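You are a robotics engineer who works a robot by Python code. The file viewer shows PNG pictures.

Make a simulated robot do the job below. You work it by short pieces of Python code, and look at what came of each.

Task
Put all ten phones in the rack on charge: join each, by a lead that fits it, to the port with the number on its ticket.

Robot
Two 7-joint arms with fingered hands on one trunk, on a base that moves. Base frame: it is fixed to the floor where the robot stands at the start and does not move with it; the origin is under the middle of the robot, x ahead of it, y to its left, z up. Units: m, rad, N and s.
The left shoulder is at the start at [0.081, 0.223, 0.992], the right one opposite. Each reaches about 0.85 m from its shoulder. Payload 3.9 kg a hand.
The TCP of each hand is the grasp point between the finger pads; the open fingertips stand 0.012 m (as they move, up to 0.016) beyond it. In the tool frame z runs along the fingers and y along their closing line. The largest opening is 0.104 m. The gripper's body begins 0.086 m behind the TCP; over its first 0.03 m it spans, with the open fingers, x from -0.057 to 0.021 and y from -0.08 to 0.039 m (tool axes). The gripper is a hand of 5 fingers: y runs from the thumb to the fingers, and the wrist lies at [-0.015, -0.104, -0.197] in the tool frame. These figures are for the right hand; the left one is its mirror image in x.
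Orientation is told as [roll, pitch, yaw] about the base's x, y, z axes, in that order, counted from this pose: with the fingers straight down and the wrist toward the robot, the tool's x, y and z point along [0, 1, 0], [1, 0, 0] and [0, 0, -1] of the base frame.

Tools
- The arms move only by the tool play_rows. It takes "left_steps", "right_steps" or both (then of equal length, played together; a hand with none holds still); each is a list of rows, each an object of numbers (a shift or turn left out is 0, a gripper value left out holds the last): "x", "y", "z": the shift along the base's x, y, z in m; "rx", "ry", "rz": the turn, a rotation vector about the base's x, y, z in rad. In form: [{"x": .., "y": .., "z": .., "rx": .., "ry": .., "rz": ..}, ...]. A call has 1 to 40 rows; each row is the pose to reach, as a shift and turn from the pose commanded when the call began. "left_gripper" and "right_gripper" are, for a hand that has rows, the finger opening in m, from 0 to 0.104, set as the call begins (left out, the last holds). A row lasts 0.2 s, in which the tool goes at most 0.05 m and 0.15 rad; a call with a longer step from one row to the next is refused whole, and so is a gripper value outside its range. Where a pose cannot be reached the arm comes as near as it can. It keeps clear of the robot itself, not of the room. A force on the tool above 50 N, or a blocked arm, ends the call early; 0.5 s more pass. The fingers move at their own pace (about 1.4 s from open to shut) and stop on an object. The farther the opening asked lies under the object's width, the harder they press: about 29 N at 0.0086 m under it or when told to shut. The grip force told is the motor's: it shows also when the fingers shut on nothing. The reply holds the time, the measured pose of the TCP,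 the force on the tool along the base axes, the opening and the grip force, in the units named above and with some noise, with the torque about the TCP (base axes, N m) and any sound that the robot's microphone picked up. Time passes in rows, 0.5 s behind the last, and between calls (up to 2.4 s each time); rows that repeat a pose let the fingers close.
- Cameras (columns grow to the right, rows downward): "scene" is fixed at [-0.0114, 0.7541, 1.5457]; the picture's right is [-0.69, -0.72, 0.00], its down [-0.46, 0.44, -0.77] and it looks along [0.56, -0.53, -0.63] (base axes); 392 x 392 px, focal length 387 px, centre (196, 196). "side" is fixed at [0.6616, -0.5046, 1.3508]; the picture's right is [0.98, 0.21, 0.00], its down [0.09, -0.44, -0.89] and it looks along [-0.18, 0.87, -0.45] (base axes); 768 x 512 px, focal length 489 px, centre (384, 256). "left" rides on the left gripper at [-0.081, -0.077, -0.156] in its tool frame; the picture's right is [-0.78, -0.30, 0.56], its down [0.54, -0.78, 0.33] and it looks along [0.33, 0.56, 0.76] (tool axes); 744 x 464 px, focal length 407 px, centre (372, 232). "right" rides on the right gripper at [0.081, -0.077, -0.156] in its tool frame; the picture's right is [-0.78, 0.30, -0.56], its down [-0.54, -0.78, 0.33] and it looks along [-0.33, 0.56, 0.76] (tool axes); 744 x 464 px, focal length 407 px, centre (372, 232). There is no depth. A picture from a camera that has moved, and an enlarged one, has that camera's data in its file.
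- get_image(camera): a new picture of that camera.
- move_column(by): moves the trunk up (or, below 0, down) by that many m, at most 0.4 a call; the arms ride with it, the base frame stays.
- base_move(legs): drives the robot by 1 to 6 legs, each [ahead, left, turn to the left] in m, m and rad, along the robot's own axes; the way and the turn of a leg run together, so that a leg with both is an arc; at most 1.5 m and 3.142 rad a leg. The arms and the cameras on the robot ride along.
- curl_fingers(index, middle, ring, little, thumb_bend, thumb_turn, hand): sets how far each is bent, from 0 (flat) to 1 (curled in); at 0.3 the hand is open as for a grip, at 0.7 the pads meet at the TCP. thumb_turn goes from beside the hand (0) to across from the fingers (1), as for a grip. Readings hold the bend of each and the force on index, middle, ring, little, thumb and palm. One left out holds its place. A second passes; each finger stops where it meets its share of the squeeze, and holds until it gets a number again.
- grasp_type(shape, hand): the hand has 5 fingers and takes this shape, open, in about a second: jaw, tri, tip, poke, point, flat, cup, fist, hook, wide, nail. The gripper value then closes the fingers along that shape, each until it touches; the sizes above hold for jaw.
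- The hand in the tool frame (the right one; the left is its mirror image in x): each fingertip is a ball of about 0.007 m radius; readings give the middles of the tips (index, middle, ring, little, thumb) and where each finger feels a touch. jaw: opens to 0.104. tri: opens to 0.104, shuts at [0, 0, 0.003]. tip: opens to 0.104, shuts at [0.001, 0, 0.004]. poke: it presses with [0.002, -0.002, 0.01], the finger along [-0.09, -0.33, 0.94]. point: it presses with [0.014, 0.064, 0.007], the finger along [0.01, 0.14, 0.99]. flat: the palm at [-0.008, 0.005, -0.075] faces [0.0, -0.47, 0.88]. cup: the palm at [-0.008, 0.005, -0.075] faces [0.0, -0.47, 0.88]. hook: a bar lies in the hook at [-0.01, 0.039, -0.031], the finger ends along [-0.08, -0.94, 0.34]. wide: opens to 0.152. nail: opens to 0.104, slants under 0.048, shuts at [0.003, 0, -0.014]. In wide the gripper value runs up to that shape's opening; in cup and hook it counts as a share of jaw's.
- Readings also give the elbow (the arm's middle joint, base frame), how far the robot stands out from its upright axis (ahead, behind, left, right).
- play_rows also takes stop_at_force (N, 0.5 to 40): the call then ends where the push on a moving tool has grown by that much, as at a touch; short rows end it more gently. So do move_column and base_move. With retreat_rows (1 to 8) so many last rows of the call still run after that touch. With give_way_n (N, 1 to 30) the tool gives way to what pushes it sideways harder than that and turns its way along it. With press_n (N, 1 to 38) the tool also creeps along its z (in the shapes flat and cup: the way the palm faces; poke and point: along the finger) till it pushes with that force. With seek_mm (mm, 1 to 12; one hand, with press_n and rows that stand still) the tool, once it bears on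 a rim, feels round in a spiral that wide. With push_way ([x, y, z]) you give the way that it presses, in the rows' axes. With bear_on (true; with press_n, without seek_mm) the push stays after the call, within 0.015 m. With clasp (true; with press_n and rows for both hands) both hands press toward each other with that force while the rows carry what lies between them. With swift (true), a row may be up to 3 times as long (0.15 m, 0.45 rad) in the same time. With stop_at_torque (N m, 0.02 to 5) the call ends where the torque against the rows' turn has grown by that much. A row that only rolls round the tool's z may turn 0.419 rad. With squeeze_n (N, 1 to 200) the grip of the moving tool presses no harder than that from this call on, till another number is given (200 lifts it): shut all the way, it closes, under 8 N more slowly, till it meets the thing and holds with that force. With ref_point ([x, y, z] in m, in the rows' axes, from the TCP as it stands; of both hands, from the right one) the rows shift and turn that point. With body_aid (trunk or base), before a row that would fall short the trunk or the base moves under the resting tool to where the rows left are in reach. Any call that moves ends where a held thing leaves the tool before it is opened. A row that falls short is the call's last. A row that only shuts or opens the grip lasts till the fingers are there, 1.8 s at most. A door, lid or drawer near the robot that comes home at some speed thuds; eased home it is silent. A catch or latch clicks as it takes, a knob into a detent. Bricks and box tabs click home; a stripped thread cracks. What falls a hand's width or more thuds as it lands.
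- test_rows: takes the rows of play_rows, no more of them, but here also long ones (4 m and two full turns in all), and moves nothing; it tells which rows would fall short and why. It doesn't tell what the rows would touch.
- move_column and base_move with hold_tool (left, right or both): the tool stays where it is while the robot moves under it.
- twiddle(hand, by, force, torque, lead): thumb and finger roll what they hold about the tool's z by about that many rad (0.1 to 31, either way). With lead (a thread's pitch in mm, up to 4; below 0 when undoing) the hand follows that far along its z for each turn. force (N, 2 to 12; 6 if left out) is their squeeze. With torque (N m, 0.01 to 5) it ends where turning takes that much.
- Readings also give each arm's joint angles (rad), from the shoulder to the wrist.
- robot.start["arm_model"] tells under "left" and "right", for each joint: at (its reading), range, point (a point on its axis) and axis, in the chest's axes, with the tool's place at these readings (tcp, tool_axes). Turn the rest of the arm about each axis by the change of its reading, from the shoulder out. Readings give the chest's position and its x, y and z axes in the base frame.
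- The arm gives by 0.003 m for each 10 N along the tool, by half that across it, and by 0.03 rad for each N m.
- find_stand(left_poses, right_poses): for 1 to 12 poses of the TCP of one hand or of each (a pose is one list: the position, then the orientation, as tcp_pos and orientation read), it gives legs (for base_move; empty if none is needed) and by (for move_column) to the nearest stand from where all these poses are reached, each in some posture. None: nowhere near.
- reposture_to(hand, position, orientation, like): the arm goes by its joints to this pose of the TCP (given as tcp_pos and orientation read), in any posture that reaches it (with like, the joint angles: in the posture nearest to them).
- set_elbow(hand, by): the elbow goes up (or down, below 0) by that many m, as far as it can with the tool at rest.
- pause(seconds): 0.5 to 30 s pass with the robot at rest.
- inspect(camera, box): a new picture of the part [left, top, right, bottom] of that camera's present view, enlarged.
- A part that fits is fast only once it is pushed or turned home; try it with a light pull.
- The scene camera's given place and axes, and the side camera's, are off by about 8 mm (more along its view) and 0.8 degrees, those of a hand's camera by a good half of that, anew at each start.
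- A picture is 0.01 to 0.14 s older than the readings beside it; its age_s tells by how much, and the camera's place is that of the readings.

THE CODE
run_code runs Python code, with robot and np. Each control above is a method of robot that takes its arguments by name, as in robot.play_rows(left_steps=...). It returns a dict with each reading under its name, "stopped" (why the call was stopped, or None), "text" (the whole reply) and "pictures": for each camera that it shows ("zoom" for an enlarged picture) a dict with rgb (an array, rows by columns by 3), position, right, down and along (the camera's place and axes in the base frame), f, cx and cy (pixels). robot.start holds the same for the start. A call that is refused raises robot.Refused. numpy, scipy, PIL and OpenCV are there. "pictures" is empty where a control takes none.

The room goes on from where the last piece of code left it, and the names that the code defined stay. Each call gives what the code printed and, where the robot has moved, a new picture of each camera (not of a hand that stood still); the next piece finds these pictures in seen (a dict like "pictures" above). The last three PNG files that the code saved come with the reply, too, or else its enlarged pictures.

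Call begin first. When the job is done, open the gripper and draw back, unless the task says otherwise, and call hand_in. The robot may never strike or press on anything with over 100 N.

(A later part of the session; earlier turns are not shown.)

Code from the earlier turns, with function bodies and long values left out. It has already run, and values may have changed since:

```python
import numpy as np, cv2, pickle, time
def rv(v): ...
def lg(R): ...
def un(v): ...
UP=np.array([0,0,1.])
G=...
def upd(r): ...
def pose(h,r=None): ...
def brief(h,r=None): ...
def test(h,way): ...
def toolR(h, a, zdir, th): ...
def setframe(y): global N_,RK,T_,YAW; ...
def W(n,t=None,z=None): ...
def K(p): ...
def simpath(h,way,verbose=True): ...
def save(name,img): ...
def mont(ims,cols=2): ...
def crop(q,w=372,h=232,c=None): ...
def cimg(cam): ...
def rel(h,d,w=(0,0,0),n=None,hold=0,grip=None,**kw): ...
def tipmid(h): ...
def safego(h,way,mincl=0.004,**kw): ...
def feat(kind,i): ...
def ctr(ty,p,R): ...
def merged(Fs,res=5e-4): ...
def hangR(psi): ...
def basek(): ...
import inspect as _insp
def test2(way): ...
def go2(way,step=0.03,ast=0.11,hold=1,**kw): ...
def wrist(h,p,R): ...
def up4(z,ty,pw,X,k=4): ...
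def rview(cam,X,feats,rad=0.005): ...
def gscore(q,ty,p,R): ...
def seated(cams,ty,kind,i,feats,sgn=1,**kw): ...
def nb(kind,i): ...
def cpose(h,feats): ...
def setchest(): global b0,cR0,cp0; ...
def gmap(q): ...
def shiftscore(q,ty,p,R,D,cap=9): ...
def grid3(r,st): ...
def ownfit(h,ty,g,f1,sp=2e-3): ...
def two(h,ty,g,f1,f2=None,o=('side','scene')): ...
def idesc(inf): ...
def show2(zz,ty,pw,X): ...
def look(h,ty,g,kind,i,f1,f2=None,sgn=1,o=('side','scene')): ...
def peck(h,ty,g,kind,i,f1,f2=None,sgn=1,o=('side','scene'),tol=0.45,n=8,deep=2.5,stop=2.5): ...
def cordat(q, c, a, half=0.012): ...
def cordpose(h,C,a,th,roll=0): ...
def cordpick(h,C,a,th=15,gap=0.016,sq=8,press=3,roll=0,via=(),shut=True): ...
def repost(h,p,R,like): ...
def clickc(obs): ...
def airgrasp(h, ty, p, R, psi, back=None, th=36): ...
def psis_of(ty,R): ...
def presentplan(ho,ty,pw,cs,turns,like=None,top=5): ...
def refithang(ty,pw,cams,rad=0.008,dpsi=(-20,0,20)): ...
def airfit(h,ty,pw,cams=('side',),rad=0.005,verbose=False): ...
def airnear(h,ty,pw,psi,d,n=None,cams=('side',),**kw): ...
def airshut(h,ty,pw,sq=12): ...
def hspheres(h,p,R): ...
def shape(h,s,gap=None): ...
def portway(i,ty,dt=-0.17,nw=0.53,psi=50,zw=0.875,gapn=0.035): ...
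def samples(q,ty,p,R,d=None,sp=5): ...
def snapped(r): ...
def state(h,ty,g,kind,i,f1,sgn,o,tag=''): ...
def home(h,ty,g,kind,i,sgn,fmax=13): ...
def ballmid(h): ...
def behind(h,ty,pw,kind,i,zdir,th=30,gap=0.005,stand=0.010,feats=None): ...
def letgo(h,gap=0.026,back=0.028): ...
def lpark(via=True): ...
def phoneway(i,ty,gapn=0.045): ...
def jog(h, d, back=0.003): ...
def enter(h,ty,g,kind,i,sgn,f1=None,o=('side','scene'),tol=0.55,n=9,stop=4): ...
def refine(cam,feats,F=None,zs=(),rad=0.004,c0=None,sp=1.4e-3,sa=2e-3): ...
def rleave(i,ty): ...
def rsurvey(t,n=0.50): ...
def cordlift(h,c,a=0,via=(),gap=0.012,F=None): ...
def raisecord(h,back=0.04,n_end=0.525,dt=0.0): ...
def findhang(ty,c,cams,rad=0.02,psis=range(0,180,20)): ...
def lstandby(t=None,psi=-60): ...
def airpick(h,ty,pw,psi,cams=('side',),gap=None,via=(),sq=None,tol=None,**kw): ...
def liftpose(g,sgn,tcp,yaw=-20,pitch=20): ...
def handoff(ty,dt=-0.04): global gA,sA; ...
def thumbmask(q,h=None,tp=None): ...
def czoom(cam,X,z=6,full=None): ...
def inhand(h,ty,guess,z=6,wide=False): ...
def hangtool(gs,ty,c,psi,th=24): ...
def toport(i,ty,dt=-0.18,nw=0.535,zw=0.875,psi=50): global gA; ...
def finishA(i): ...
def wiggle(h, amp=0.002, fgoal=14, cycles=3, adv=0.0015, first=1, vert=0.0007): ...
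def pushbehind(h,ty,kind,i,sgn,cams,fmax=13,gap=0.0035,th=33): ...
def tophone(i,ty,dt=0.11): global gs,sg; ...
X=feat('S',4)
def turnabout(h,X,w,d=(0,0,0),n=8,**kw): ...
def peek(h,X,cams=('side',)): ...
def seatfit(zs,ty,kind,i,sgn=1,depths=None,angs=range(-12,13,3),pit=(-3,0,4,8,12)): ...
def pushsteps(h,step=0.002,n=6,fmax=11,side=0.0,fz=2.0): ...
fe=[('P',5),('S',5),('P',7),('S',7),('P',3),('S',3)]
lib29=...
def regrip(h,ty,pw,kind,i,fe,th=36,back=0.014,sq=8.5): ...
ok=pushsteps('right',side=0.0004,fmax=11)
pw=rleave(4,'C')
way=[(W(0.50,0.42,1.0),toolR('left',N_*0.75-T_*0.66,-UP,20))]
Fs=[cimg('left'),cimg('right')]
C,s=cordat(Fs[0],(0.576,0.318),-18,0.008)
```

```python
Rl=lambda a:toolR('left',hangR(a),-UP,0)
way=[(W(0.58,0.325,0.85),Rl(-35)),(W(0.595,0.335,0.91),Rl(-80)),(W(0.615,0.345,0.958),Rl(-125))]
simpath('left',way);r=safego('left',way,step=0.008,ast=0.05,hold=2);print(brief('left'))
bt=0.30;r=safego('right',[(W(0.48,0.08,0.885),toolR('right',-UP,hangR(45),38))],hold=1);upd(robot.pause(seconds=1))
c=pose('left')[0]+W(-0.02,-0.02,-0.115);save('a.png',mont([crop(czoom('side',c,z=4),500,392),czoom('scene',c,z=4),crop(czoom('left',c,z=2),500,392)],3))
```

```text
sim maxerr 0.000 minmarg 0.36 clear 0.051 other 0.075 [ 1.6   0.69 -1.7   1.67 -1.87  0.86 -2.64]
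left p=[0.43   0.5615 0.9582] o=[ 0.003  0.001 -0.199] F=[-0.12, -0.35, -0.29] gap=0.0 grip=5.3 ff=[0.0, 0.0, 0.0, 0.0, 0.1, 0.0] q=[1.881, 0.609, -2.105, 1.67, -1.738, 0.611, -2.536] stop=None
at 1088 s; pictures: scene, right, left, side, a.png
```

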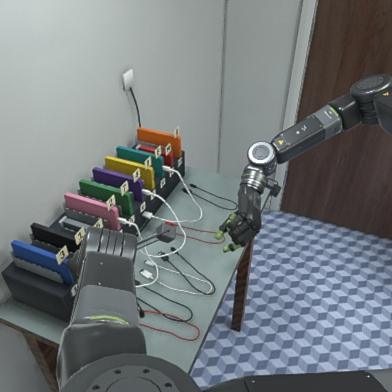

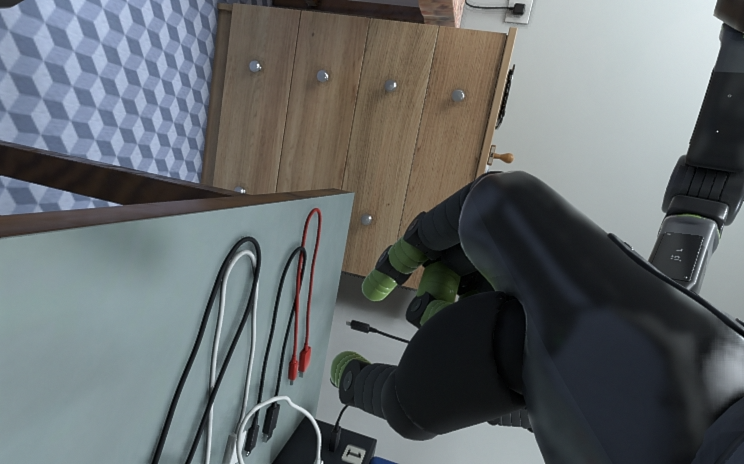

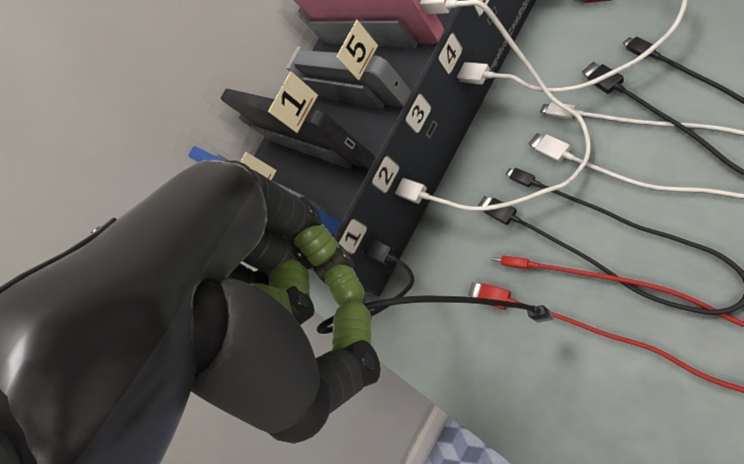

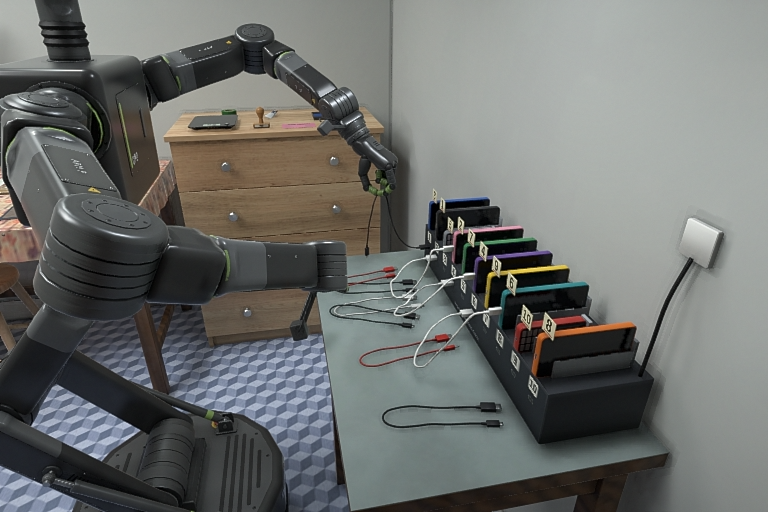

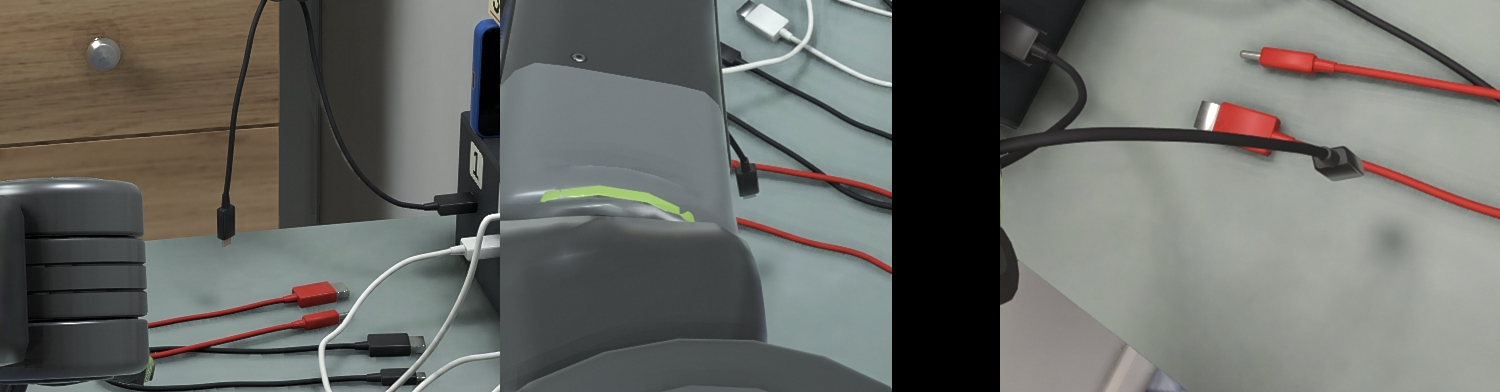

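```python
rel('left',UP*0.012,n=3,hold=1);upd(robot.pause(seconds=1))
pw,inf=findhang('M',c+W(-0.012,-0.012,0.003),['side','scene','right'],rad=0.02);print(psis_of('M',pw[1]));pl=presentplan('left','M',pw,[ctr('M',*pw)],(0,))
```

```text
centre [0.5792 0.3011 0.8511] axis [-0.01 -0.03 -1.  ] psi 42 inl 0.96 score 14.6 [[-0.7, -0.0], [-0.4, -0.3], [-4.0, 3.3]] from guess [-0.006 -0.013  0.006]
[np.float64(42.38906652269836)]
c [0.58 0.3  0.85] turn 0 psi 42 marg 0.37 0.84 0.78 pair 0.074 clear 0.065
at 1090 s; pictures: scene, left, side, a.png
```

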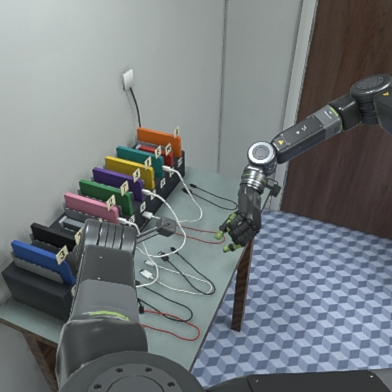

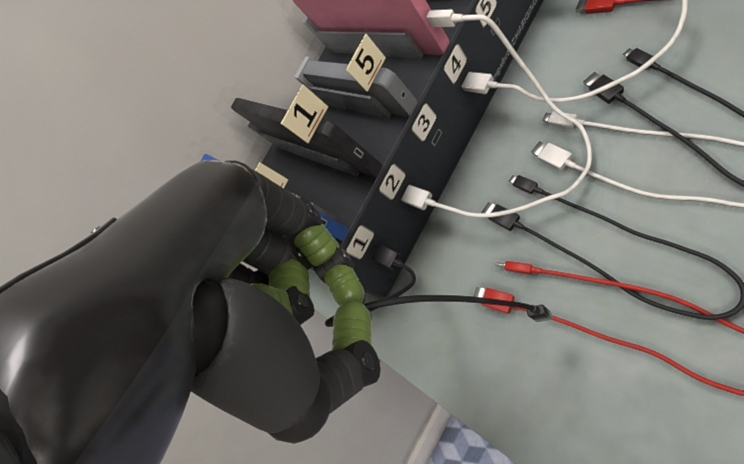

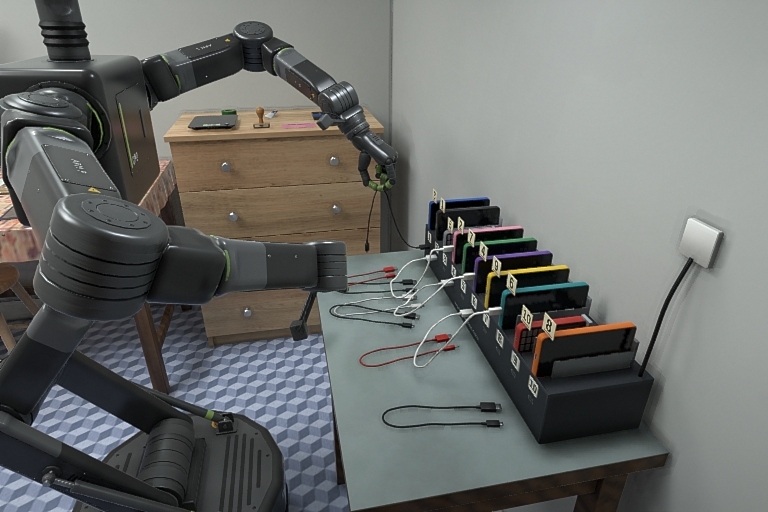

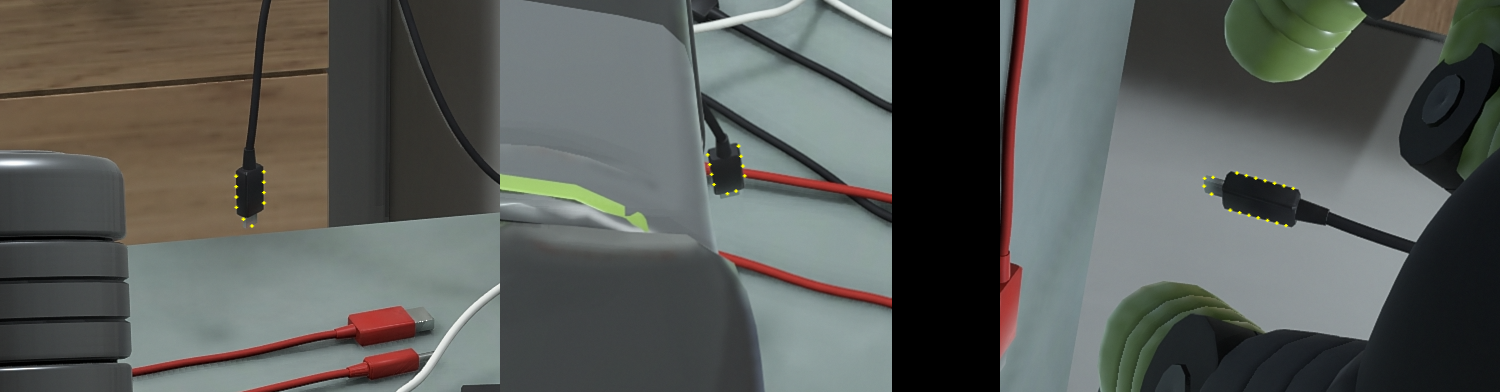

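```python
lib30='''
_airgrasp0=airgrasp if '_airgrasp0' not in globals() else _airgrasp0
def airgrasp(h,ty,p,R,psi,deep=None,**kw):
    pg,Rg,u=_airgrasp0(h,ty,p,R,psi,**kw);return pg+u*(deep if deep is not None else (0.0 if ty=='A' else 0.0005)),Rg,u
def gripoff(h,ty,g):
    b=np.array([0,tipmid(h)[1],0.0035]);v=g[1].T@(b-g[0]);ax=g[1][:,2] if ty=='A' else g[1][:,1]
    if ty=='B':ax=un(np.cross(g[1][:,0],[0,1,0]))
    return 'pinch %.1f mm behind the front, plug %.1f mm outward, theta %.0f, yaw %.0f'%(-v[0]*1000,(g[0]-b)@ax*np.sign(ax[2])*1000,np.degrees(np.arcsin(g[1][2,0])),np.degrees(np.arcsin(g[1][1,0])))
'''
open('lib30.py','w').write(lib30);exec(lib30)
gs=airpick('right','M',pw,psis_of('M',pw[1])[0],cams=('scene',),th=39,back=0.012,tol=1.0);print(brief('right'),gripoff('right','M',gs))
```

```text
centre [0.5795 0.3026 0.8518] axis [-0.01 -0.01 -1.  ] psi 43 inl 0.96 md 0.0 D [-0.6  0.3 -0.6] to go [41.1 -0.   0.6] turn 1.4
  centre [0.5791 0.3018 0.8506] axis [-0. -0. -1.] psi 41 inl 0.97 md 0.6 D [ 0.2  0.5 -0.5] to go [12.4  1.3 -0.1] turn 1.2
  centre [0.5789 0.3016 0.8503] axis [-0. -0. -1.] psi 41 inl 0.96 md 0.2 D [ 0.5  0.5 -0.3] to go [ 0.2  0.4 -0.7] turn 0.2
gap 0.0003 [5.4, 5.4] [[0.0025, 0.0023, 0.0039], None, None, None, [0.0003, -0.0041, 0.0037]]
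gap 0.0003 [9.3, 0.0, 0.0, 0.0, 9.4, 0.0] [[0.0029, 0.0017, 0.0036], [-0.0001, -0.009, 0.003]] [[0.0021, 0.0012, 0.0046], None, None, None, [0.0006, -0.0046, 0.0027]]
c(tool) [ 2.  -2.1  4.2] axis [ 0.862 -0.153  0.483] y [-0.472  0.102  0.876] inl 0.93
right p=[0.4113 0.505  0.853 ] o=[-0.889  0.001  2.702] F=[0.27, 0.11, 0.11] gap=0.0003 grip=9.0 ff=[9.3, 0.0, 0.0, 0.0, 9.4, 0.0] q=[1.332, 0.442, -1.81, 1.415, -0.644, 0.435, 0.693] stop=None pinch 11.8 mm behind the front, plug -0.1 mm outward, theta 29, yaw -9
at 1099 s; pictures: scene, right, side, a.png
```

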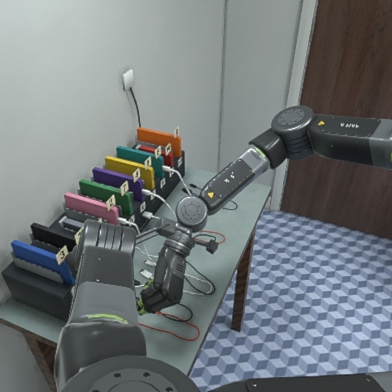

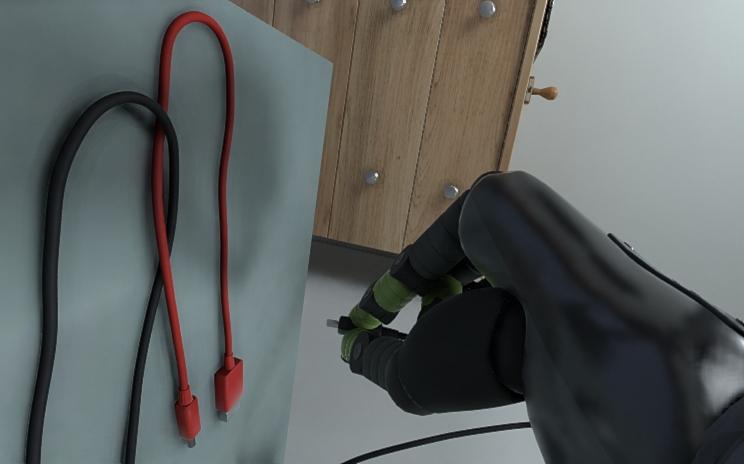

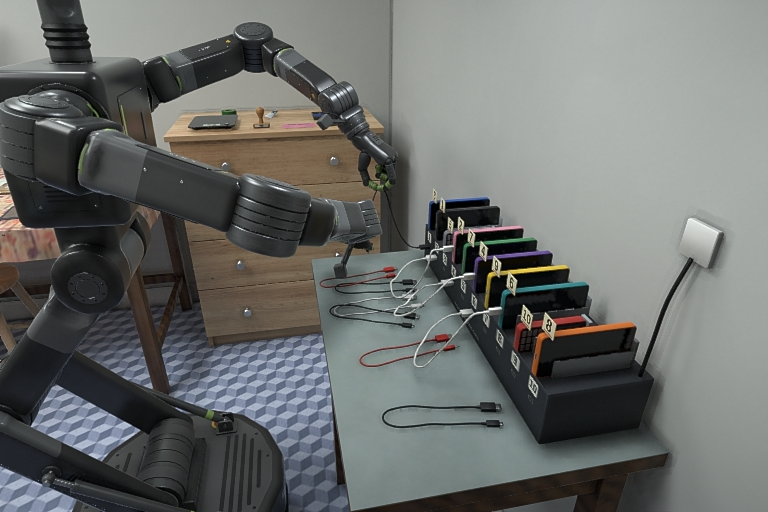

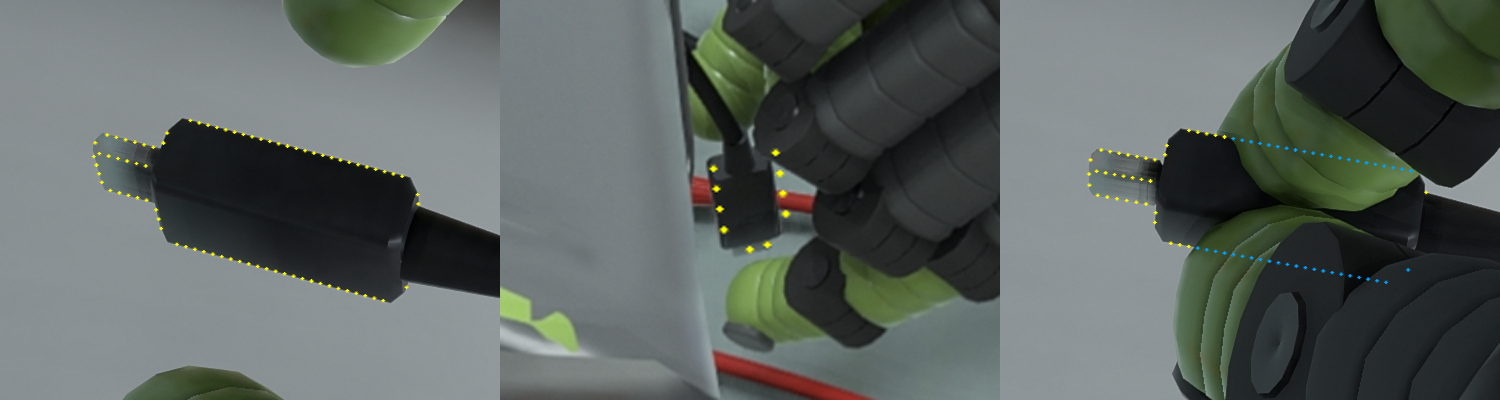

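```python
import glob,re,os,ast
files=sorted(glob.glob('/workdir/runs/start0/lib*.py'),key=lambda f:int(re.findall(r'lib(\d+)',f)[-1]) if re.findall(r'lib(\d+)',f) else 0)
DEFS={}
for f in files:
    s=open(f).read()
    try: tr=ast.parse(s)
    except Exception as e: print(f,e);continue
    for nd in tr.body:
        if isinstance(nd,ast.FunctionDef): DEFS[nd.name]=(os.path.basename(f),ast.get_source_segment(s,nd))
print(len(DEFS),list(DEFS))
def psrc(*ns):
    for n in ns:
        print('#',DEFS.get(n,('??',''))[0]);print(DEFS.get(n,('',n+' missing'))[1])
psrc('tophone','enter','rleave','lpark','handoff','airpick','finishA','toport','shape','lstandby')
```

```text
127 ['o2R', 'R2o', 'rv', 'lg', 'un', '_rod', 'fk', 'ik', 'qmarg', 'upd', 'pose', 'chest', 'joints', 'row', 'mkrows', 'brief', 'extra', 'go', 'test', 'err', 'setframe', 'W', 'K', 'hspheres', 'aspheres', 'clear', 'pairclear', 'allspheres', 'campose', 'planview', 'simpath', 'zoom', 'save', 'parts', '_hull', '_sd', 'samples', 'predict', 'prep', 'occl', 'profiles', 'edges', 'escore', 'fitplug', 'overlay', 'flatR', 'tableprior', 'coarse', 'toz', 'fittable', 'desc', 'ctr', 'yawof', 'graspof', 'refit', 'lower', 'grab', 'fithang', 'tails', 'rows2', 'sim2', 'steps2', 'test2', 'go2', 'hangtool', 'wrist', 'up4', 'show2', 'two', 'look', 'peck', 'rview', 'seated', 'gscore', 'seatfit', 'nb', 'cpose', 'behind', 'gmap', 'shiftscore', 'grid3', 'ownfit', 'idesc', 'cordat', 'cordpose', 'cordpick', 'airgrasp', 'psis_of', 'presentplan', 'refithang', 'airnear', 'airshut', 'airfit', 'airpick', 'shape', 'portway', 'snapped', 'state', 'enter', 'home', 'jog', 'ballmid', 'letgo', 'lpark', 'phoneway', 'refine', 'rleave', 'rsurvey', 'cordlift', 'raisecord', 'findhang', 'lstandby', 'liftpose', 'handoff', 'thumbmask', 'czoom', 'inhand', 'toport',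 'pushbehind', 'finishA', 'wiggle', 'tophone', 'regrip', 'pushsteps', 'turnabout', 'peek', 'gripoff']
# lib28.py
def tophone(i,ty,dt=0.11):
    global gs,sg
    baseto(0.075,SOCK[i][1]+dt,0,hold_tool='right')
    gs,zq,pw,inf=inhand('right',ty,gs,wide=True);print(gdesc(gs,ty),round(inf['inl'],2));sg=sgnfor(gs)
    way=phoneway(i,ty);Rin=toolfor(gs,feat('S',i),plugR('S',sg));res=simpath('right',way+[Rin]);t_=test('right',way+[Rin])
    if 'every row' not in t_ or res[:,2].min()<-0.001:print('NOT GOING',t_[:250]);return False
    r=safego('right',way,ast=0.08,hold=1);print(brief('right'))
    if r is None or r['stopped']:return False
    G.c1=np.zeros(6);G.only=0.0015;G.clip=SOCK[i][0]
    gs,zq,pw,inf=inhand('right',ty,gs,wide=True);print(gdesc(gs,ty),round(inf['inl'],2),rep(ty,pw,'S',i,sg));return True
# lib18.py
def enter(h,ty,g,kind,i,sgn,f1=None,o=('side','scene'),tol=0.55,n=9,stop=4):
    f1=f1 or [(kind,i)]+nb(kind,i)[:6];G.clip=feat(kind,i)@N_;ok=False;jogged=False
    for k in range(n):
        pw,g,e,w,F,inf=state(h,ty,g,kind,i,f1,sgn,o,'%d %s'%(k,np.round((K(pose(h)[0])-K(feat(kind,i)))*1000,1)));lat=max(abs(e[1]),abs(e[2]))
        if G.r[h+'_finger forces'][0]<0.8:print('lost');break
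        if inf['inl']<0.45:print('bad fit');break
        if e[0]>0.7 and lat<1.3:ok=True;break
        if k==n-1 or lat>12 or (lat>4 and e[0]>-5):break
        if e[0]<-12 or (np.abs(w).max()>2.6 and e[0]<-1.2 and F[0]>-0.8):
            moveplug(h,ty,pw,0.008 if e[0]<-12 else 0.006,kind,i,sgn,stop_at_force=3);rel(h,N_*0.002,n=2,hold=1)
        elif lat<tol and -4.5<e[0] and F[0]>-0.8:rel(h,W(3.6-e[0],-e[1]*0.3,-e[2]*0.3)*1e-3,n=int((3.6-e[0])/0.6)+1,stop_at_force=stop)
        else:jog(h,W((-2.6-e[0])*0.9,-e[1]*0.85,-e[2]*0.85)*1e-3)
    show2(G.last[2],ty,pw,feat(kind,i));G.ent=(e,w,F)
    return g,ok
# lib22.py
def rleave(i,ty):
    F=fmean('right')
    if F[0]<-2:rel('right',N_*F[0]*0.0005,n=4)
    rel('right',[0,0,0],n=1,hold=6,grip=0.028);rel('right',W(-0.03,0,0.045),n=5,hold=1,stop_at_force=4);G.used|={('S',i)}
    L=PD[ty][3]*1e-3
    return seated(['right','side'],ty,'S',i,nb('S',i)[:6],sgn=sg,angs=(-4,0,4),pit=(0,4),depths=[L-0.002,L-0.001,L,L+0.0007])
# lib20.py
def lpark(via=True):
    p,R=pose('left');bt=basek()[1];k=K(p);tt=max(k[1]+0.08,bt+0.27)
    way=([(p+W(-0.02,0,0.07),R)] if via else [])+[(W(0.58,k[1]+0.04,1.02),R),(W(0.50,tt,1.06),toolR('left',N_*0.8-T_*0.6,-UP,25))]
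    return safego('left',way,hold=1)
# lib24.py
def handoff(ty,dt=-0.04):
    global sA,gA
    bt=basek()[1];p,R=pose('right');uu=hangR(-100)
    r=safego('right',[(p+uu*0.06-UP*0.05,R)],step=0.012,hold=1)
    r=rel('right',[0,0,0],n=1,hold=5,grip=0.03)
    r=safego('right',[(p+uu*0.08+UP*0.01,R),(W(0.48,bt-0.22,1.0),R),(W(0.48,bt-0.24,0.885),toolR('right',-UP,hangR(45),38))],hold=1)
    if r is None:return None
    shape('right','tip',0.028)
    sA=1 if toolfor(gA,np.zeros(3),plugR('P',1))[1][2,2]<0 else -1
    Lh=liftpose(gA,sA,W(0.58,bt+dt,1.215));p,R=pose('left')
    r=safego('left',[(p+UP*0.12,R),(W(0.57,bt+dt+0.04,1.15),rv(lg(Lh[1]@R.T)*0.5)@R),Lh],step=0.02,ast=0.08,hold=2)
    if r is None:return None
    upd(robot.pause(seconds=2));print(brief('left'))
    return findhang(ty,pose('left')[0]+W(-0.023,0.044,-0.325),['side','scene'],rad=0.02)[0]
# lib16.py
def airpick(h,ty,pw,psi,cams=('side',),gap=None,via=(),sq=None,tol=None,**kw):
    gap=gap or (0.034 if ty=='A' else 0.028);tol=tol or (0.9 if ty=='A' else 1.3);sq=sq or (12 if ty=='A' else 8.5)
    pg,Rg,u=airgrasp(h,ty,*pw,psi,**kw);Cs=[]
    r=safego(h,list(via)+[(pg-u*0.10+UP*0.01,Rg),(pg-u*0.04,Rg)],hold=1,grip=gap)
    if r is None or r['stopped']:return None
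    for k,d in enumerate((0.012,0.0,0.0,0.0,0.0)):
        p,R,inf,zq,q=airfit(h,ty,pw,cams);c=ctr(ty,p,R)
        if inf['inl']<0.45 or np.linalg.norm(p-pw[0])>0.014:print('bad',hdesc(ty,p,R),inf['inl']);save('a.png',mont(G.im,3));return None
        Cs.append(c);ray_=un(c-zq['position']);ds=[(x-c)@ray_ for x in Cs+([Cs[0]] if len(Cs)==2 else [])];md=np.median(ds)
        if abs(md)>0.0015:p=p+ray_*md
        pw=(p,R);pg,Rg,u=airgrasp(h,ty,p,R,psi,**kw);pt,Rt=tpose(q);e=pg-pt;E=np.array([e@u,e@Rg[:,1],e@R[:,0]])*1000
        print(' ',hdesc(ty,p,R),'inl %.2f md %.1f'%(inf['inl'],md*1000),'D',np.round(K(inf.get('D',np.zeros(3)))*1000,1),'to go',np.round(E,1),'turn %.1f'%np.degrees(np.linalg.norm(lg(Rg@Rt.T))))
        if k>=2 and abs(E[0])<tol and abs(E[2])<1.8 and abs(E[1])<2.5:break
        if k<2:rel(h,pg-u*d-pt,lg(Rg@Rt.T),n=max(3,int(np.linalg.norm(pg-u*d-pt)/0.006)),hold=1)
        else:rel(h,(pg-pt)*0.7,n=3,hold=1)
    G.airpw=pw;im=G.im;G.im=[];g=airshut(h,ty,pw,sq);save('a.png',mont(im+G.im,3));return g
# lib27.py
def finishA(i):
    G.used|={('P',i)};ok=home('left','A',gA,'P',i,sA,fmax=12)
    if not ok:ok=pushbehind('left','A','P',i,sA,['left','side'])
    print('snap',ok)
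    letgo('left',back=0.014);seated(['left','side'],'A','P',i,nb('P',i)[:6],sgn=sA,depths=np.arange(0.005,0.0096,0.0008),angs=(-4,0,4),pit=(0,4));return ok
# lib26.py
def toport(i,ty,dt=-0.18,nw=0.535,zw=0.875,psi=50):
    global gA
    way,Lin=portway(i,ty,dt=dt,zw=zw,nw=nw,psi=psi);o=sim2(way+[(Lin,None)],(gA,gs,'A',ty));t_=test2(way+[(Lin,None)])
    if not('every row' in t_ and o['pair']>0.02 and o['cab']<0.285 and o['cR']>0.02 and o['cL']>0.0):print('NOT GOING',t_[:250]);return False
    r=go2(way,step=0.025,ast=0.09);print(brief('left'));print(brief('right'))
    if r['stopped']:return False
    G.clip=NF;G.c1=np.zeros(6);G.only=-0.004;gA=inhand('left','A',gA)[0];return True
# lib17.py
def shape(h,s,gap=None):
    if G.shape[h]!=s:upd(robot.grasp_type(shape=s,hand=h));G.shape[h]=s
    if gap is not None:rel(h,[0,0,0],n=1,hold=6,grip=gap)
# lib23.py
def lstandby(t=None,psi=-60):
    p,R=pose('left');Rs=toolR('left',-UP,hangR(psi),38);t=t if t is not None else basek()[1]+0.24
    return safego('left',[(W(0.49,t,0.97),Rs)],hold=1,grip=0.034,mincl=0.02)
at 1099 s; pictures: none, as the robot has not moved
```

```python
psrc('phoneway','state','home','jog','rsurvey','cordlift','raisecord','findhang','liftpose','inhand','pushbehind','wiggle','regrip','turnabout','peek','gripoff','letgo','seated','portway','airgrasp','airshut','psis_of')
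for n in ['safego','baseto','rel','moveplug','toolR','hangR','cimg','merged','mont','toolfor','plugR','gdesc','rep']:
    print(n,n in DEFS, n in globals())
print(brief('left'));print(brief('right'))
```

```text
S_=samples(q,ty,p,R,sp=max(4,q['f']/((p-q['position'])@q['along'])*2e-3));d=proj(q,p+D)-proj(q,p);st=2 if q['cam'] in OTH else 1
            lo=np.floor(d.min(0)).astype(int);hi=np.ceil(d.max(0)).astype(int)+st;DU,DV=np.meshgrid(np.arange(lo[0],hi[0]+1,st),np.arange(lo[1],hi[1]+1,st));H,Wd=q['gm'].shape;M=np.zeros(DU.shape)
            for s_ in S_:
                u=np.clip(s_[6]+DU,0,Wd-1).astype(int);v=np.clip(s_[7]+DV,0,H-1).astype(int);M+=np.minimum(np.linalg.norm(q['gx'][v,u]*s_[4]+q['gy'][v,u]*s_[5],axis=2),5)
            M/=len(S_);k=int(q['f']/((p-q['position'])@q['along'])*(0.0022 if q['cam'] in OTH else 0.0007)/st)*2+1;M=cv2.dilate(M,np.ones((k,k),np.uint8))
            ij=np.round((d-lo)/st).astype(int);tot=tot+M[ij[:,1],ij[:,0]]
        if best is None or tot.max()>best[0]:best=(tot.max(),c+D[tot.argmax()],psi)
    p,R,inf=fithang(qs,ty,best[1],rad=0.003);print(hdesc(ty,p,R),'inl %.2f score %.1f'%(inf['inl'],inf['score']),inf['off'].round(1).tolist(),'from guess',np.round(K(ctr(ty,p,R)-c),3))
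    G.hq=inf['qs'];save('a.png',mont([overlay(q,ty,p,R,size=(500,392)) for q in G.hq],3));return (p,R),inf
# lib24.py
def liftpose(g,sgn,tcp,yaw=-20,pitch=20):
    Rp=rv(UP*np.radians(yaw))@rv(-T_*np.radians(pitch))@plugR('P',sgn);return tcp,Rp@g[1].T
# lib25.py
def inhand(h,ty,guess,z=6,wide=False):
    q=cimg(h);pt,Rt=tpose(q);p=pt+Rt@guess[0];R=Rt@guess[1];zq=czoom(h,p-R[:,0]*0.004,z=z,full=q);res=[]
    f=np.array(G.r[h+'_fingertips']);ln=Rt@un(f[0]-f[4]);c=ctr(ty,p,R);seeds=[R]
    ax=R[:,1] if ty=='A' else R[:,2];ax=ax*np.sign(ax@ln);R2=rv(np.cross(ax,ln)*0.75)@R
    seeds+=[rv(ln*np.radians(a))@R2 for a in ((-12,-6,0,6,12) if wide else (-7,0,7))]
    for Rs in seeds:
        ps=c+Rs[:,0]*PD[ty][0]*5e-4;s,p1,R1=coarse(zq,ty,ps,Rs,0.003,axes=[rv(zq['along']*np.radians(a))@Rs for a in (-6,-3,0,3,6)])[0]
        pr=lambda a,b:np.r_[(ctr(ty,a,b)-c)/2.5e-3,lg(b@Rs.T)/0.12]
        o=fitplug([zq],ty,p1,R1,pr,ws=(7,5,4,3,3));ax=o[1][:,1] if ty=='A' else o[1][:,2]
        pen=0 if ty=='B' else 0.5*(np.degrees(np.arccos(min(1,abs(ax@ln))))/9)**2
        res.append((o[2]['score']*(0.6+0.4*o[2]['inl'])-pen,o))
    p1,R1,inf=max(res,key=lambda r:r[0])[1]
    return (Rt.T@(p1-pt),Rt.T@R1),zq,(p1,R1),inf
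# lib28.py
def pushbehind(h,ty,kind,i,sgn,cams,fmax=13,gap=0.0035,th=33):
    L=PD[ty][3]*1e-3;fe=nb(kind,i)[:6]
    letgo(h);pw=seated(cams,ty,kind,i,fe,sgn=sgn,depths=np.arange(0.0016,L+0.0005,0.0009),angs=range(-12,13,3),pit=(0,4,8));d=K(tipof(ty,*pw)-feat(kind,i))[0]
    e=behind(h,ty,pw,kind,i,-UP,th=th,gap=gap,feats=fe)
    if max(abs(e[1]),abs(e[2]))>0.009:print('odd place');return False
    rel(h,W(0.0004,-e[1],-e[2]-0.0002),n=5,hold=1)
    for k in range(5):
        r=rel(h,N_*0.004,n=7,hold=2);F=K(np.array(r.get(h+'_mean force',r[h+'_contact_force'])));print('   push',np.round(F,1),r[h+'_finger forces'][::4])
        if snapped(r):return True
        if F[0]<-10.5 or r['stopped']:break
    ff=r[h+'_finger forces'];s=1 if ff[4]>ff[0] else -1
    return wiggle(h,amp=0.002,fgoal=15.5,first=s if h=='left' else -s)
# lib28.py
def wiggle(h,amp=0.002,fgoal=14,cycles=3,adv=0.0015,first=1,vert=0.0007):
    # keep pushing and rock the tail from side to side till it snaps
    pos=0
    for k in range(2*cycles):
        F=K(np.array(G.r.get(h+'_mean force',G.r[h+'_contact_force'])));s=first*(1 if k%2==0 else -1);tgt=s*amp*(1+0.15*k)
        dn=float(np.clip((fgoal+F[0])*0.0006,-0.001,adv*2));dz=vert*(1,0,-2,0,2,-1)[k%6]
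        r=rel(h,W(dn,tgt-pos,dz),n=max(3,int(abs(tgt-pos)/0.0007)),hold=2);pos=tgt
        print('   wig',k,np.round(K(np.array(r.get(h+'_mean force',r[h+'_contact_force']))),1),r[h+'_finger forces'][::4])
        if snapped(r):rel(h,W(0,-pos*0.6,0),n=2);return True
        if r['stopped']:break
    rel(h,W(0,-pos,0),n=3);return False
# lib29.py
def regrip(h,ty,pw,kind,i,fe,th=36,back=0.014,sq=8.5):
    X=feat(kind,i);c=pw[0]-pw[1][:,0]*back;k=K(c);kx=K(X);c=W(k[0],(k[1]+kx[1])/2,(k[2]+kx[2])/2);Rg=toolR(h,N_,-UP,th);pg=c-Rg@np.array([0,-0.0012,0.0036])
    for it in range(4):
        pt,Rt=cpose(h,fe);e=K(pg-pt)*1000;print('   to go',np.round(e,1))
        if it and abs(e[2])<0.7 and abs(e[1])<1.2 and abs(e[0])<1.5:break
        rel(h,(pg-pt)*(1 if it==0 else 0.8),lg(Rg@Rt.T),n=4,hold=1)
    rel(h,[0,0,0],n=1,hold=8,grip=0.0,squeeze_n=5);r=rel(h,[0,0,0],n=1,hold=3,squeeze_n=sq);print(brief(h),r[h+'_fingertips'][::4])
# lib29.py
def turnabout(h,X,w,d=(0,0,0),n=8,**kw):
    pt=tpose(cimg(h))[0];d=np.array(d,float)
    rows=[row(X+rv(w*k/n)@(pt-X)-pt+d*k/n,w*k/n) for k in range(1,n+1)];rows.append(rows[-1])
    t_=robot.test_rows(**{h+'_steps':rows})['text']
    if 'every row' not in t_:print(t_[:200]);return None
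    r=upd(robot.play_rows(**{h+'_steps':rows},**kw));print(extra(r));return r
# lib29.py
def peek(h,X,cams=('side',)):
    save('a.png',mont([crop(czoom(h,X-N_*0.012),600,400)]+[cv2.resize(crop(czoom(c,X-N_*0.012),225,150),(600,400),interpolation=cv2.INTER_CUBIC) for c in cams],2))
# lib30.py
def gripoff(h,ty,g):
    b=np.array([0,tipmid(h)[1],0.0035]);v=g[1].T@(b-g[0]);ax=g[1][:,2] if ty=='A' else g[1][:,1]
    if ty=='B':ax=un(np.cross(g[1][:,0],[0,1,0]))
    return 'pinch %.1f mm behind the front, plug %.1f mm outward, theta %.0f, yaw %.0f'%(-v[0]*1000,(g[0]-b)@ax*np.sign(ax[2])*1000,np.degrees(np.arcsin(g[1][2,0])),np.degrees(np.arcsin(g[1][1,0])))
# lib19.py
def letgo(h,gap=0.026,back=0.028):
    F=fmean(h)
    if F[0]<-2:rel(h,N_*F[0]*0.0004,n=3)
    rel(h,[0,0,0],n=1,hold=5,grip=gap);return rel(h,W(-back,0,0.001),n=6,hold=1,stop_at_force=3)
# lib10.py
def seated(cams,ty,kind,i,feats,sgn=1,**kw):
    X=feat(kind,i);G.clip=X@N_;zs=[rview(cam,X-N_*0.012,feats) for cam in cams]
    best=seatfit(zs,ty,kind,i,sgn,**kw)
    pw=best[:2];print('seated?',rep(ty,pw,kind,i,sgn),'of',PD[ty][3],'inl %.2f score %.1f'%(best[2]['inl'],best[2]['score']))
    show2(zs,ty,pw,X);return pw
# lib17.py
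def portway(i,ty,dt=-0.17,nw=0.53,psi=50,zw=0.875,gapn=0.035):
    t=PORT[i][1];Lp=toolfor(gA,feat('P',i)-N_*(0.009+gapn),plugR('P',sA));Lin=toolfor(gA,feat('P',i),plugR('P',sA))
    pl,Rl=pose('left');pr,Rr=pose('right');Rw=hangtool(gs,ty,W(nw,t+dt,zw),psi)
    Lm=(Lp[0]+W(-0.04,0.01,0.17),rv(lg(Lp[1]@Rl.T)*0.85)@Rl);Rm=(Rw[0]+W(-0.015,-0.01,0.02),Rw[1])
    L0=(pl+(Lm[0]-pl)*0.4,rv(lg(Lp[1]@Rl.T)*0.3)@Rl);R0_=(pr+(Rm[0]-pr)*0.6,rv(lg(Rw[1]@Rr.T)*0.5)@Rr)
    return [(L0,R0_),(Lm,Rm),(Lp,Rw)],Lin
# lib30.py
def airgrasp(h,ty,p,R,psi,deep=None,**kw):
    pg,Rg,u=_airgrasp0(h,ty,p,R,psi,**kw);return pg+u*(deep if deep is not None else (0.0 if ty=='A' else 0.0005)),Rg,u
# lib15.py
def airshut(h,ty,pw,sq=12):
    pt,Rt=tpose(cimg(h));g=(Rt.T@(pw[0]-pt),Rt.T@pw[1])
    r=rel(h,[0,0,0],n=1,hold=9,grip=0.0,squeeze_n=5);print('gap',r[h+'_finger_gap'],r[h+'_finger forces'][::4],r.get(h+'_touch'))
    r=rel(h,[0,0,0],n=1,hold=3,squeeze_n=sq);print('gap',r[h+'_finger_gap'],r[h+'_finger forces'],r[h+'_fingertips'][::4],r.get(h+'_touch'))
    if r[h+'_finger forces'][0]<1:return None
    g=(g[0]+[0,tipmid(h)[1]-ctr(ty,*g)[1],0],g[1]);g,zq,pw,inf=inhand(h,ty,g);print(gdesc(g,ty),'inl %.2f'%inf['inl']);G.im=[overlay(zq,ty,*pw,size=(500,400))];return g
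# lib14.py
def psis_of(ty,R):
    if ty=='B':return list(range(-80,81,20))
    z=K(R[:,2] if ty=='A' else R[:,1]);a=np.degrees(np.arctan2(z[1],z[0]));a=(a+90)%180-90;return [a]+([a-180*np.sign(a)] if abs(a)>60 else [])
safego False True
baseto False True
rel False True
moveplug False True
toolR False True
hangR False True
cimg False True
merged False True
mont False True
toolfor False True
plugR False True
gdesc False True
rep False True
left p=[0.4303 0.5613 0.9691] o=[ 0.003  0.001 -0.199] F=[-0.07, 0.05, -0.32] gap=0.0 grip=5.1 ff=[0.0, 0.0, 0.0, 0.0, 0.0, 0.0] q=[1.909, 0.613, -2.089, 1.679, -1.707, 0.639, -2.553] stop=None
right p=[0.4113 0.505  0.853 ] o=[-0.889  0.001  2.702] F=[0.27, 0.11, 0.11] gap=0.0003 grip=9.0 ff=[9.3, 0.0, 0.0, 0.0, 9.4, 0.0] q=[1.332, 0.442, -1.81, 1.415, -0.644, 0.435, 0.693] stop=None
at 1099 s; pictures: none, as the robot has not moved
```

```python
psrc('phoneway','state','home','jog','rsurvey','cordlift','raisecord')
import inspect as _i
from PIL import Image
ims=[cimg(c)['rgb'] for c in ('side','scene','right')]
save('a.png',mont([cv2.resize(i,(744,480)) for i in ims],2))
```

```text
# lib20.py
# lib18.py
# lib18.py
# lib18.py
# lib22.py
# lib23.py
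    pt,Rt=tpose(cimg(h));rel(h,pg+UP*0.008-pt,lg(Rg@Rt.T),n=5,hold=1)
    q=cimg(h);zq=czoom(h,C,z=4,full=q);C2,s=cordat(zq,K(C+hangR(a)*0.006)[:2],a,0.0055);C2=C2-hangR(a)*0.006;print('cord',np.round(K(C2),4),round(s));G.im=[crop(zq,500,400)]
    pg,Rg=tp(C2);pt,Rt=tpose(q);rel(h,pg+UP*0.005-pt,n=3,hold=1)
    r=touchdown(h,3);q=cimg(h);pt,Rt=tpose(q);print('off',np.round(K(pt-pg)*1000,1),r[h+'_finger forces'],r.get(h+'_touch'));G.im.append(crop(czoom(h,C2,z=4,full=q),500,400))
    r=rel(h,[0,0,0],n=1,hold=8,grip=0.0,squeeze_n=5,press_n=3,push_way=[0,0,-1])
    r=rel(h,UP*0.024,n=3,hold=1);print('lift',r[h+'_finger_gap'],r[h+'_finger forces'][::4],r['stopped'])
    G.im.append(crop(czoom('side',C2+UP*0.012,z=5),500,400));save('a.png',mont(G.im,3));return True
# lib23.py
at 1099 s; pictures: a.png
```

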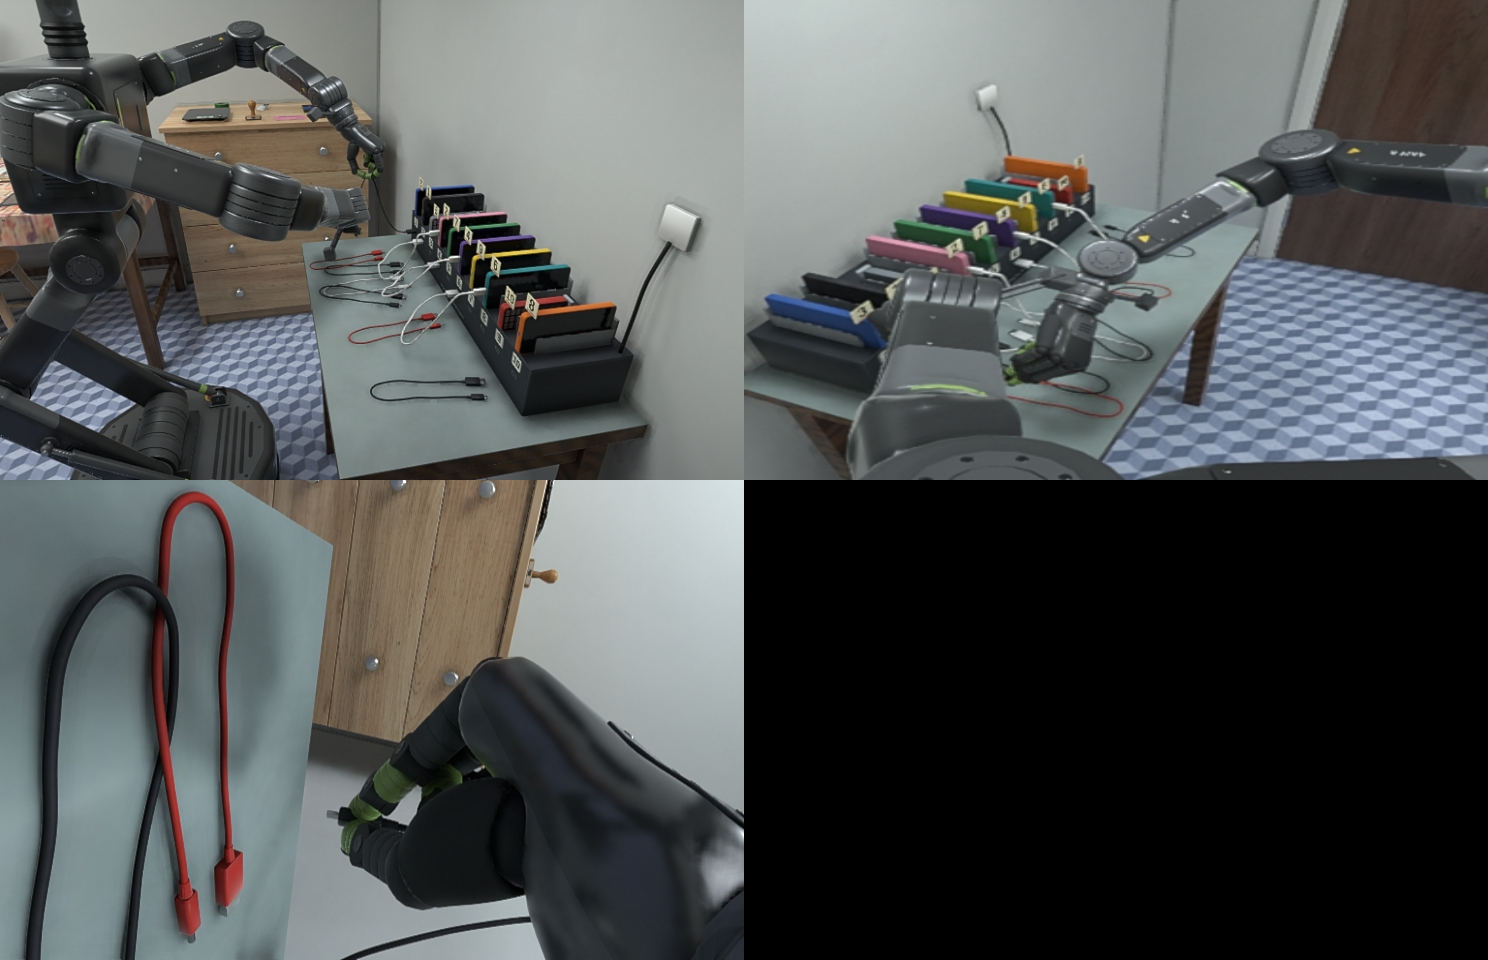

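```python
p,R=pose('left');print(K(p),K(R[:,0]),K(R[:,1]),K(R[:,2]))
r=safego('left',[(p+W(0.0,0.025,-0.025),R)],step=0.01,hold=1)
r=rel('left',[0,0,0],n=1,hold=6,grip=0.035)
p,R=pose('left')
r=safego('left',[(p+W(0,0.01,0.07),R)],step=0.012,hold=2)
print(brief('left'));print(brief('right'))
```

```text
[0.6168 0.3461 0.9691] [0.5683 0.8228 0.003 ] [ 0.8228 -0.5683 -0.001 ] [ 0.0009  0.003  -1.    ]
left p=[0.4165 0.5931 1.0153] o=[ 0.     0.001 -0.205] F=[0.11, 0.38, -0.1] gap=0.035 grip=0.1 ff=[0.1, 0.1, 0.0, 0.0, 0.0, 0.0] q=[2.012, 0.703, -2.077, 1.684, -1.52, 0.702, -2.752] stop=None
right p=[0.4114 0.5051 0.8529] o=[-0.889  0.001  2.702] F=[0.04, 0.31, 0.03] gap=0.0003 grip=8.2 ff=[10.0, 0.1, 0.1, 0.0, 10.1, 0.1] q=[1.34, 0.443, -1.813, 1.422, -0.644, 0.433, 0.698] stop=None
at 1105 s; pictures: scene, left, side
```

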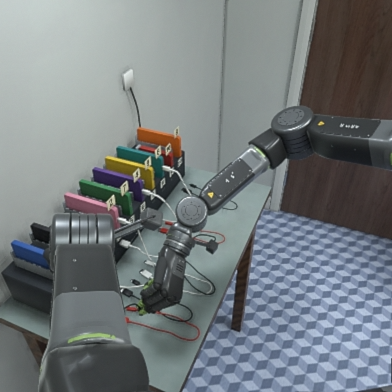

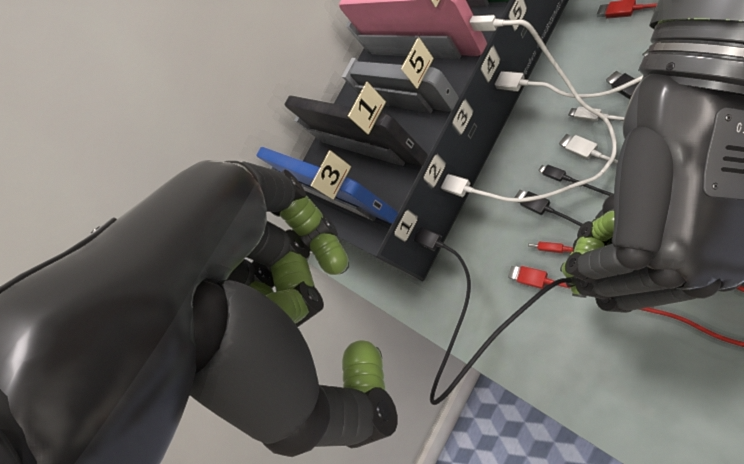

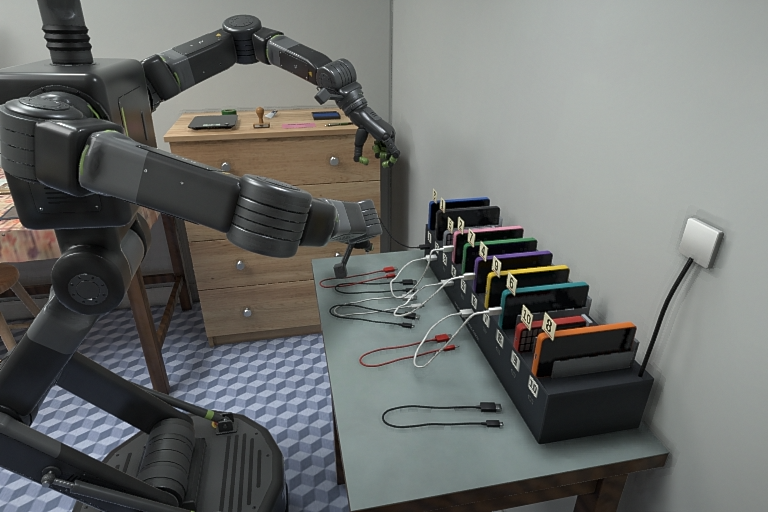

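```python
p,R=pose('left');bt=basek()[1]
Rp=toolR('left',N_*0.8-T_*0.6,-UP,25)
print(np.degrees(K(lg(Rp@R.T))))
way=[(W(0.57,0.44,1.06),rv(lg(Rp@R.T)*0.5)@R),(W(0.50,bt+0.28,1.06),Rp)]
print(test('left',way)[:200])
r=safego('left',way,hold=1);print(brief('left'))
shape('left','tip',0.034)
ok=tophone(2,'M');print(ok)
```

```text
[-27.2517  -4.4167  86.5979]
every row is in reach
left fingertips at the last pose, as now bent (base frame): [[0.254, 0.703, 1.072], [0.224, 0.681, 1.097], [0.206, 0.682, 1.099], [0.193, 0.684, 1.1], [0.242, 0.655, 1.073]]
left p=[0.2543 0.6789 1.059 ] o=[-0.438  0.     1.338] F=[0.0, 0.2, 1.2] gap=0.035 grip=0.0 ff=[0.1, 0.1, 0.0, 0.0, 0.1, 0.1] q=[2.206, 1.161, -2.103, 2.37, -2.152, 1.463, -0.824] stop=None
base [ 0.077  0.364 -0.485] None []
c(tool) [ 1.9 -0.8  5. ] axis [ 0.874 -0.143  0.464] y [-0.463  0.043  0.885] 0.95
sim maxerr 0.000 minmarg 0.36 clear 0.002 other 0.202 [ 1.58 -0.03 -2.    0.85 -1.97  1.59 -0.31]
right p=[0.5171 0.5009 0.9154] o=[ 0.479  0.04  -1.309] F=[0.2, 0.2, -0.1] gap=0.0003 grip=8.8 ff=[9.9, 0.0, 0.0, 0.0, 9.9, 0.1] q=[1.688, 0.044, -2.11, 1.157, -1.85, 1.599, -0.108] stop=None
c(tool) [ 1.9 -0.8  5.2] axis [ 0.872 -0.139  0.47 ] y [-0.47   0.037  0.882] 0.98 tip n,t,z [-39.7   1.7  -0. ]  roll,pitchdown,yaw [ 0.2  0.6 -0.3]
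True
at 1123 s; pictures: scene, right, left, side, 2622_zoom.png, 2627_zoom.png
```

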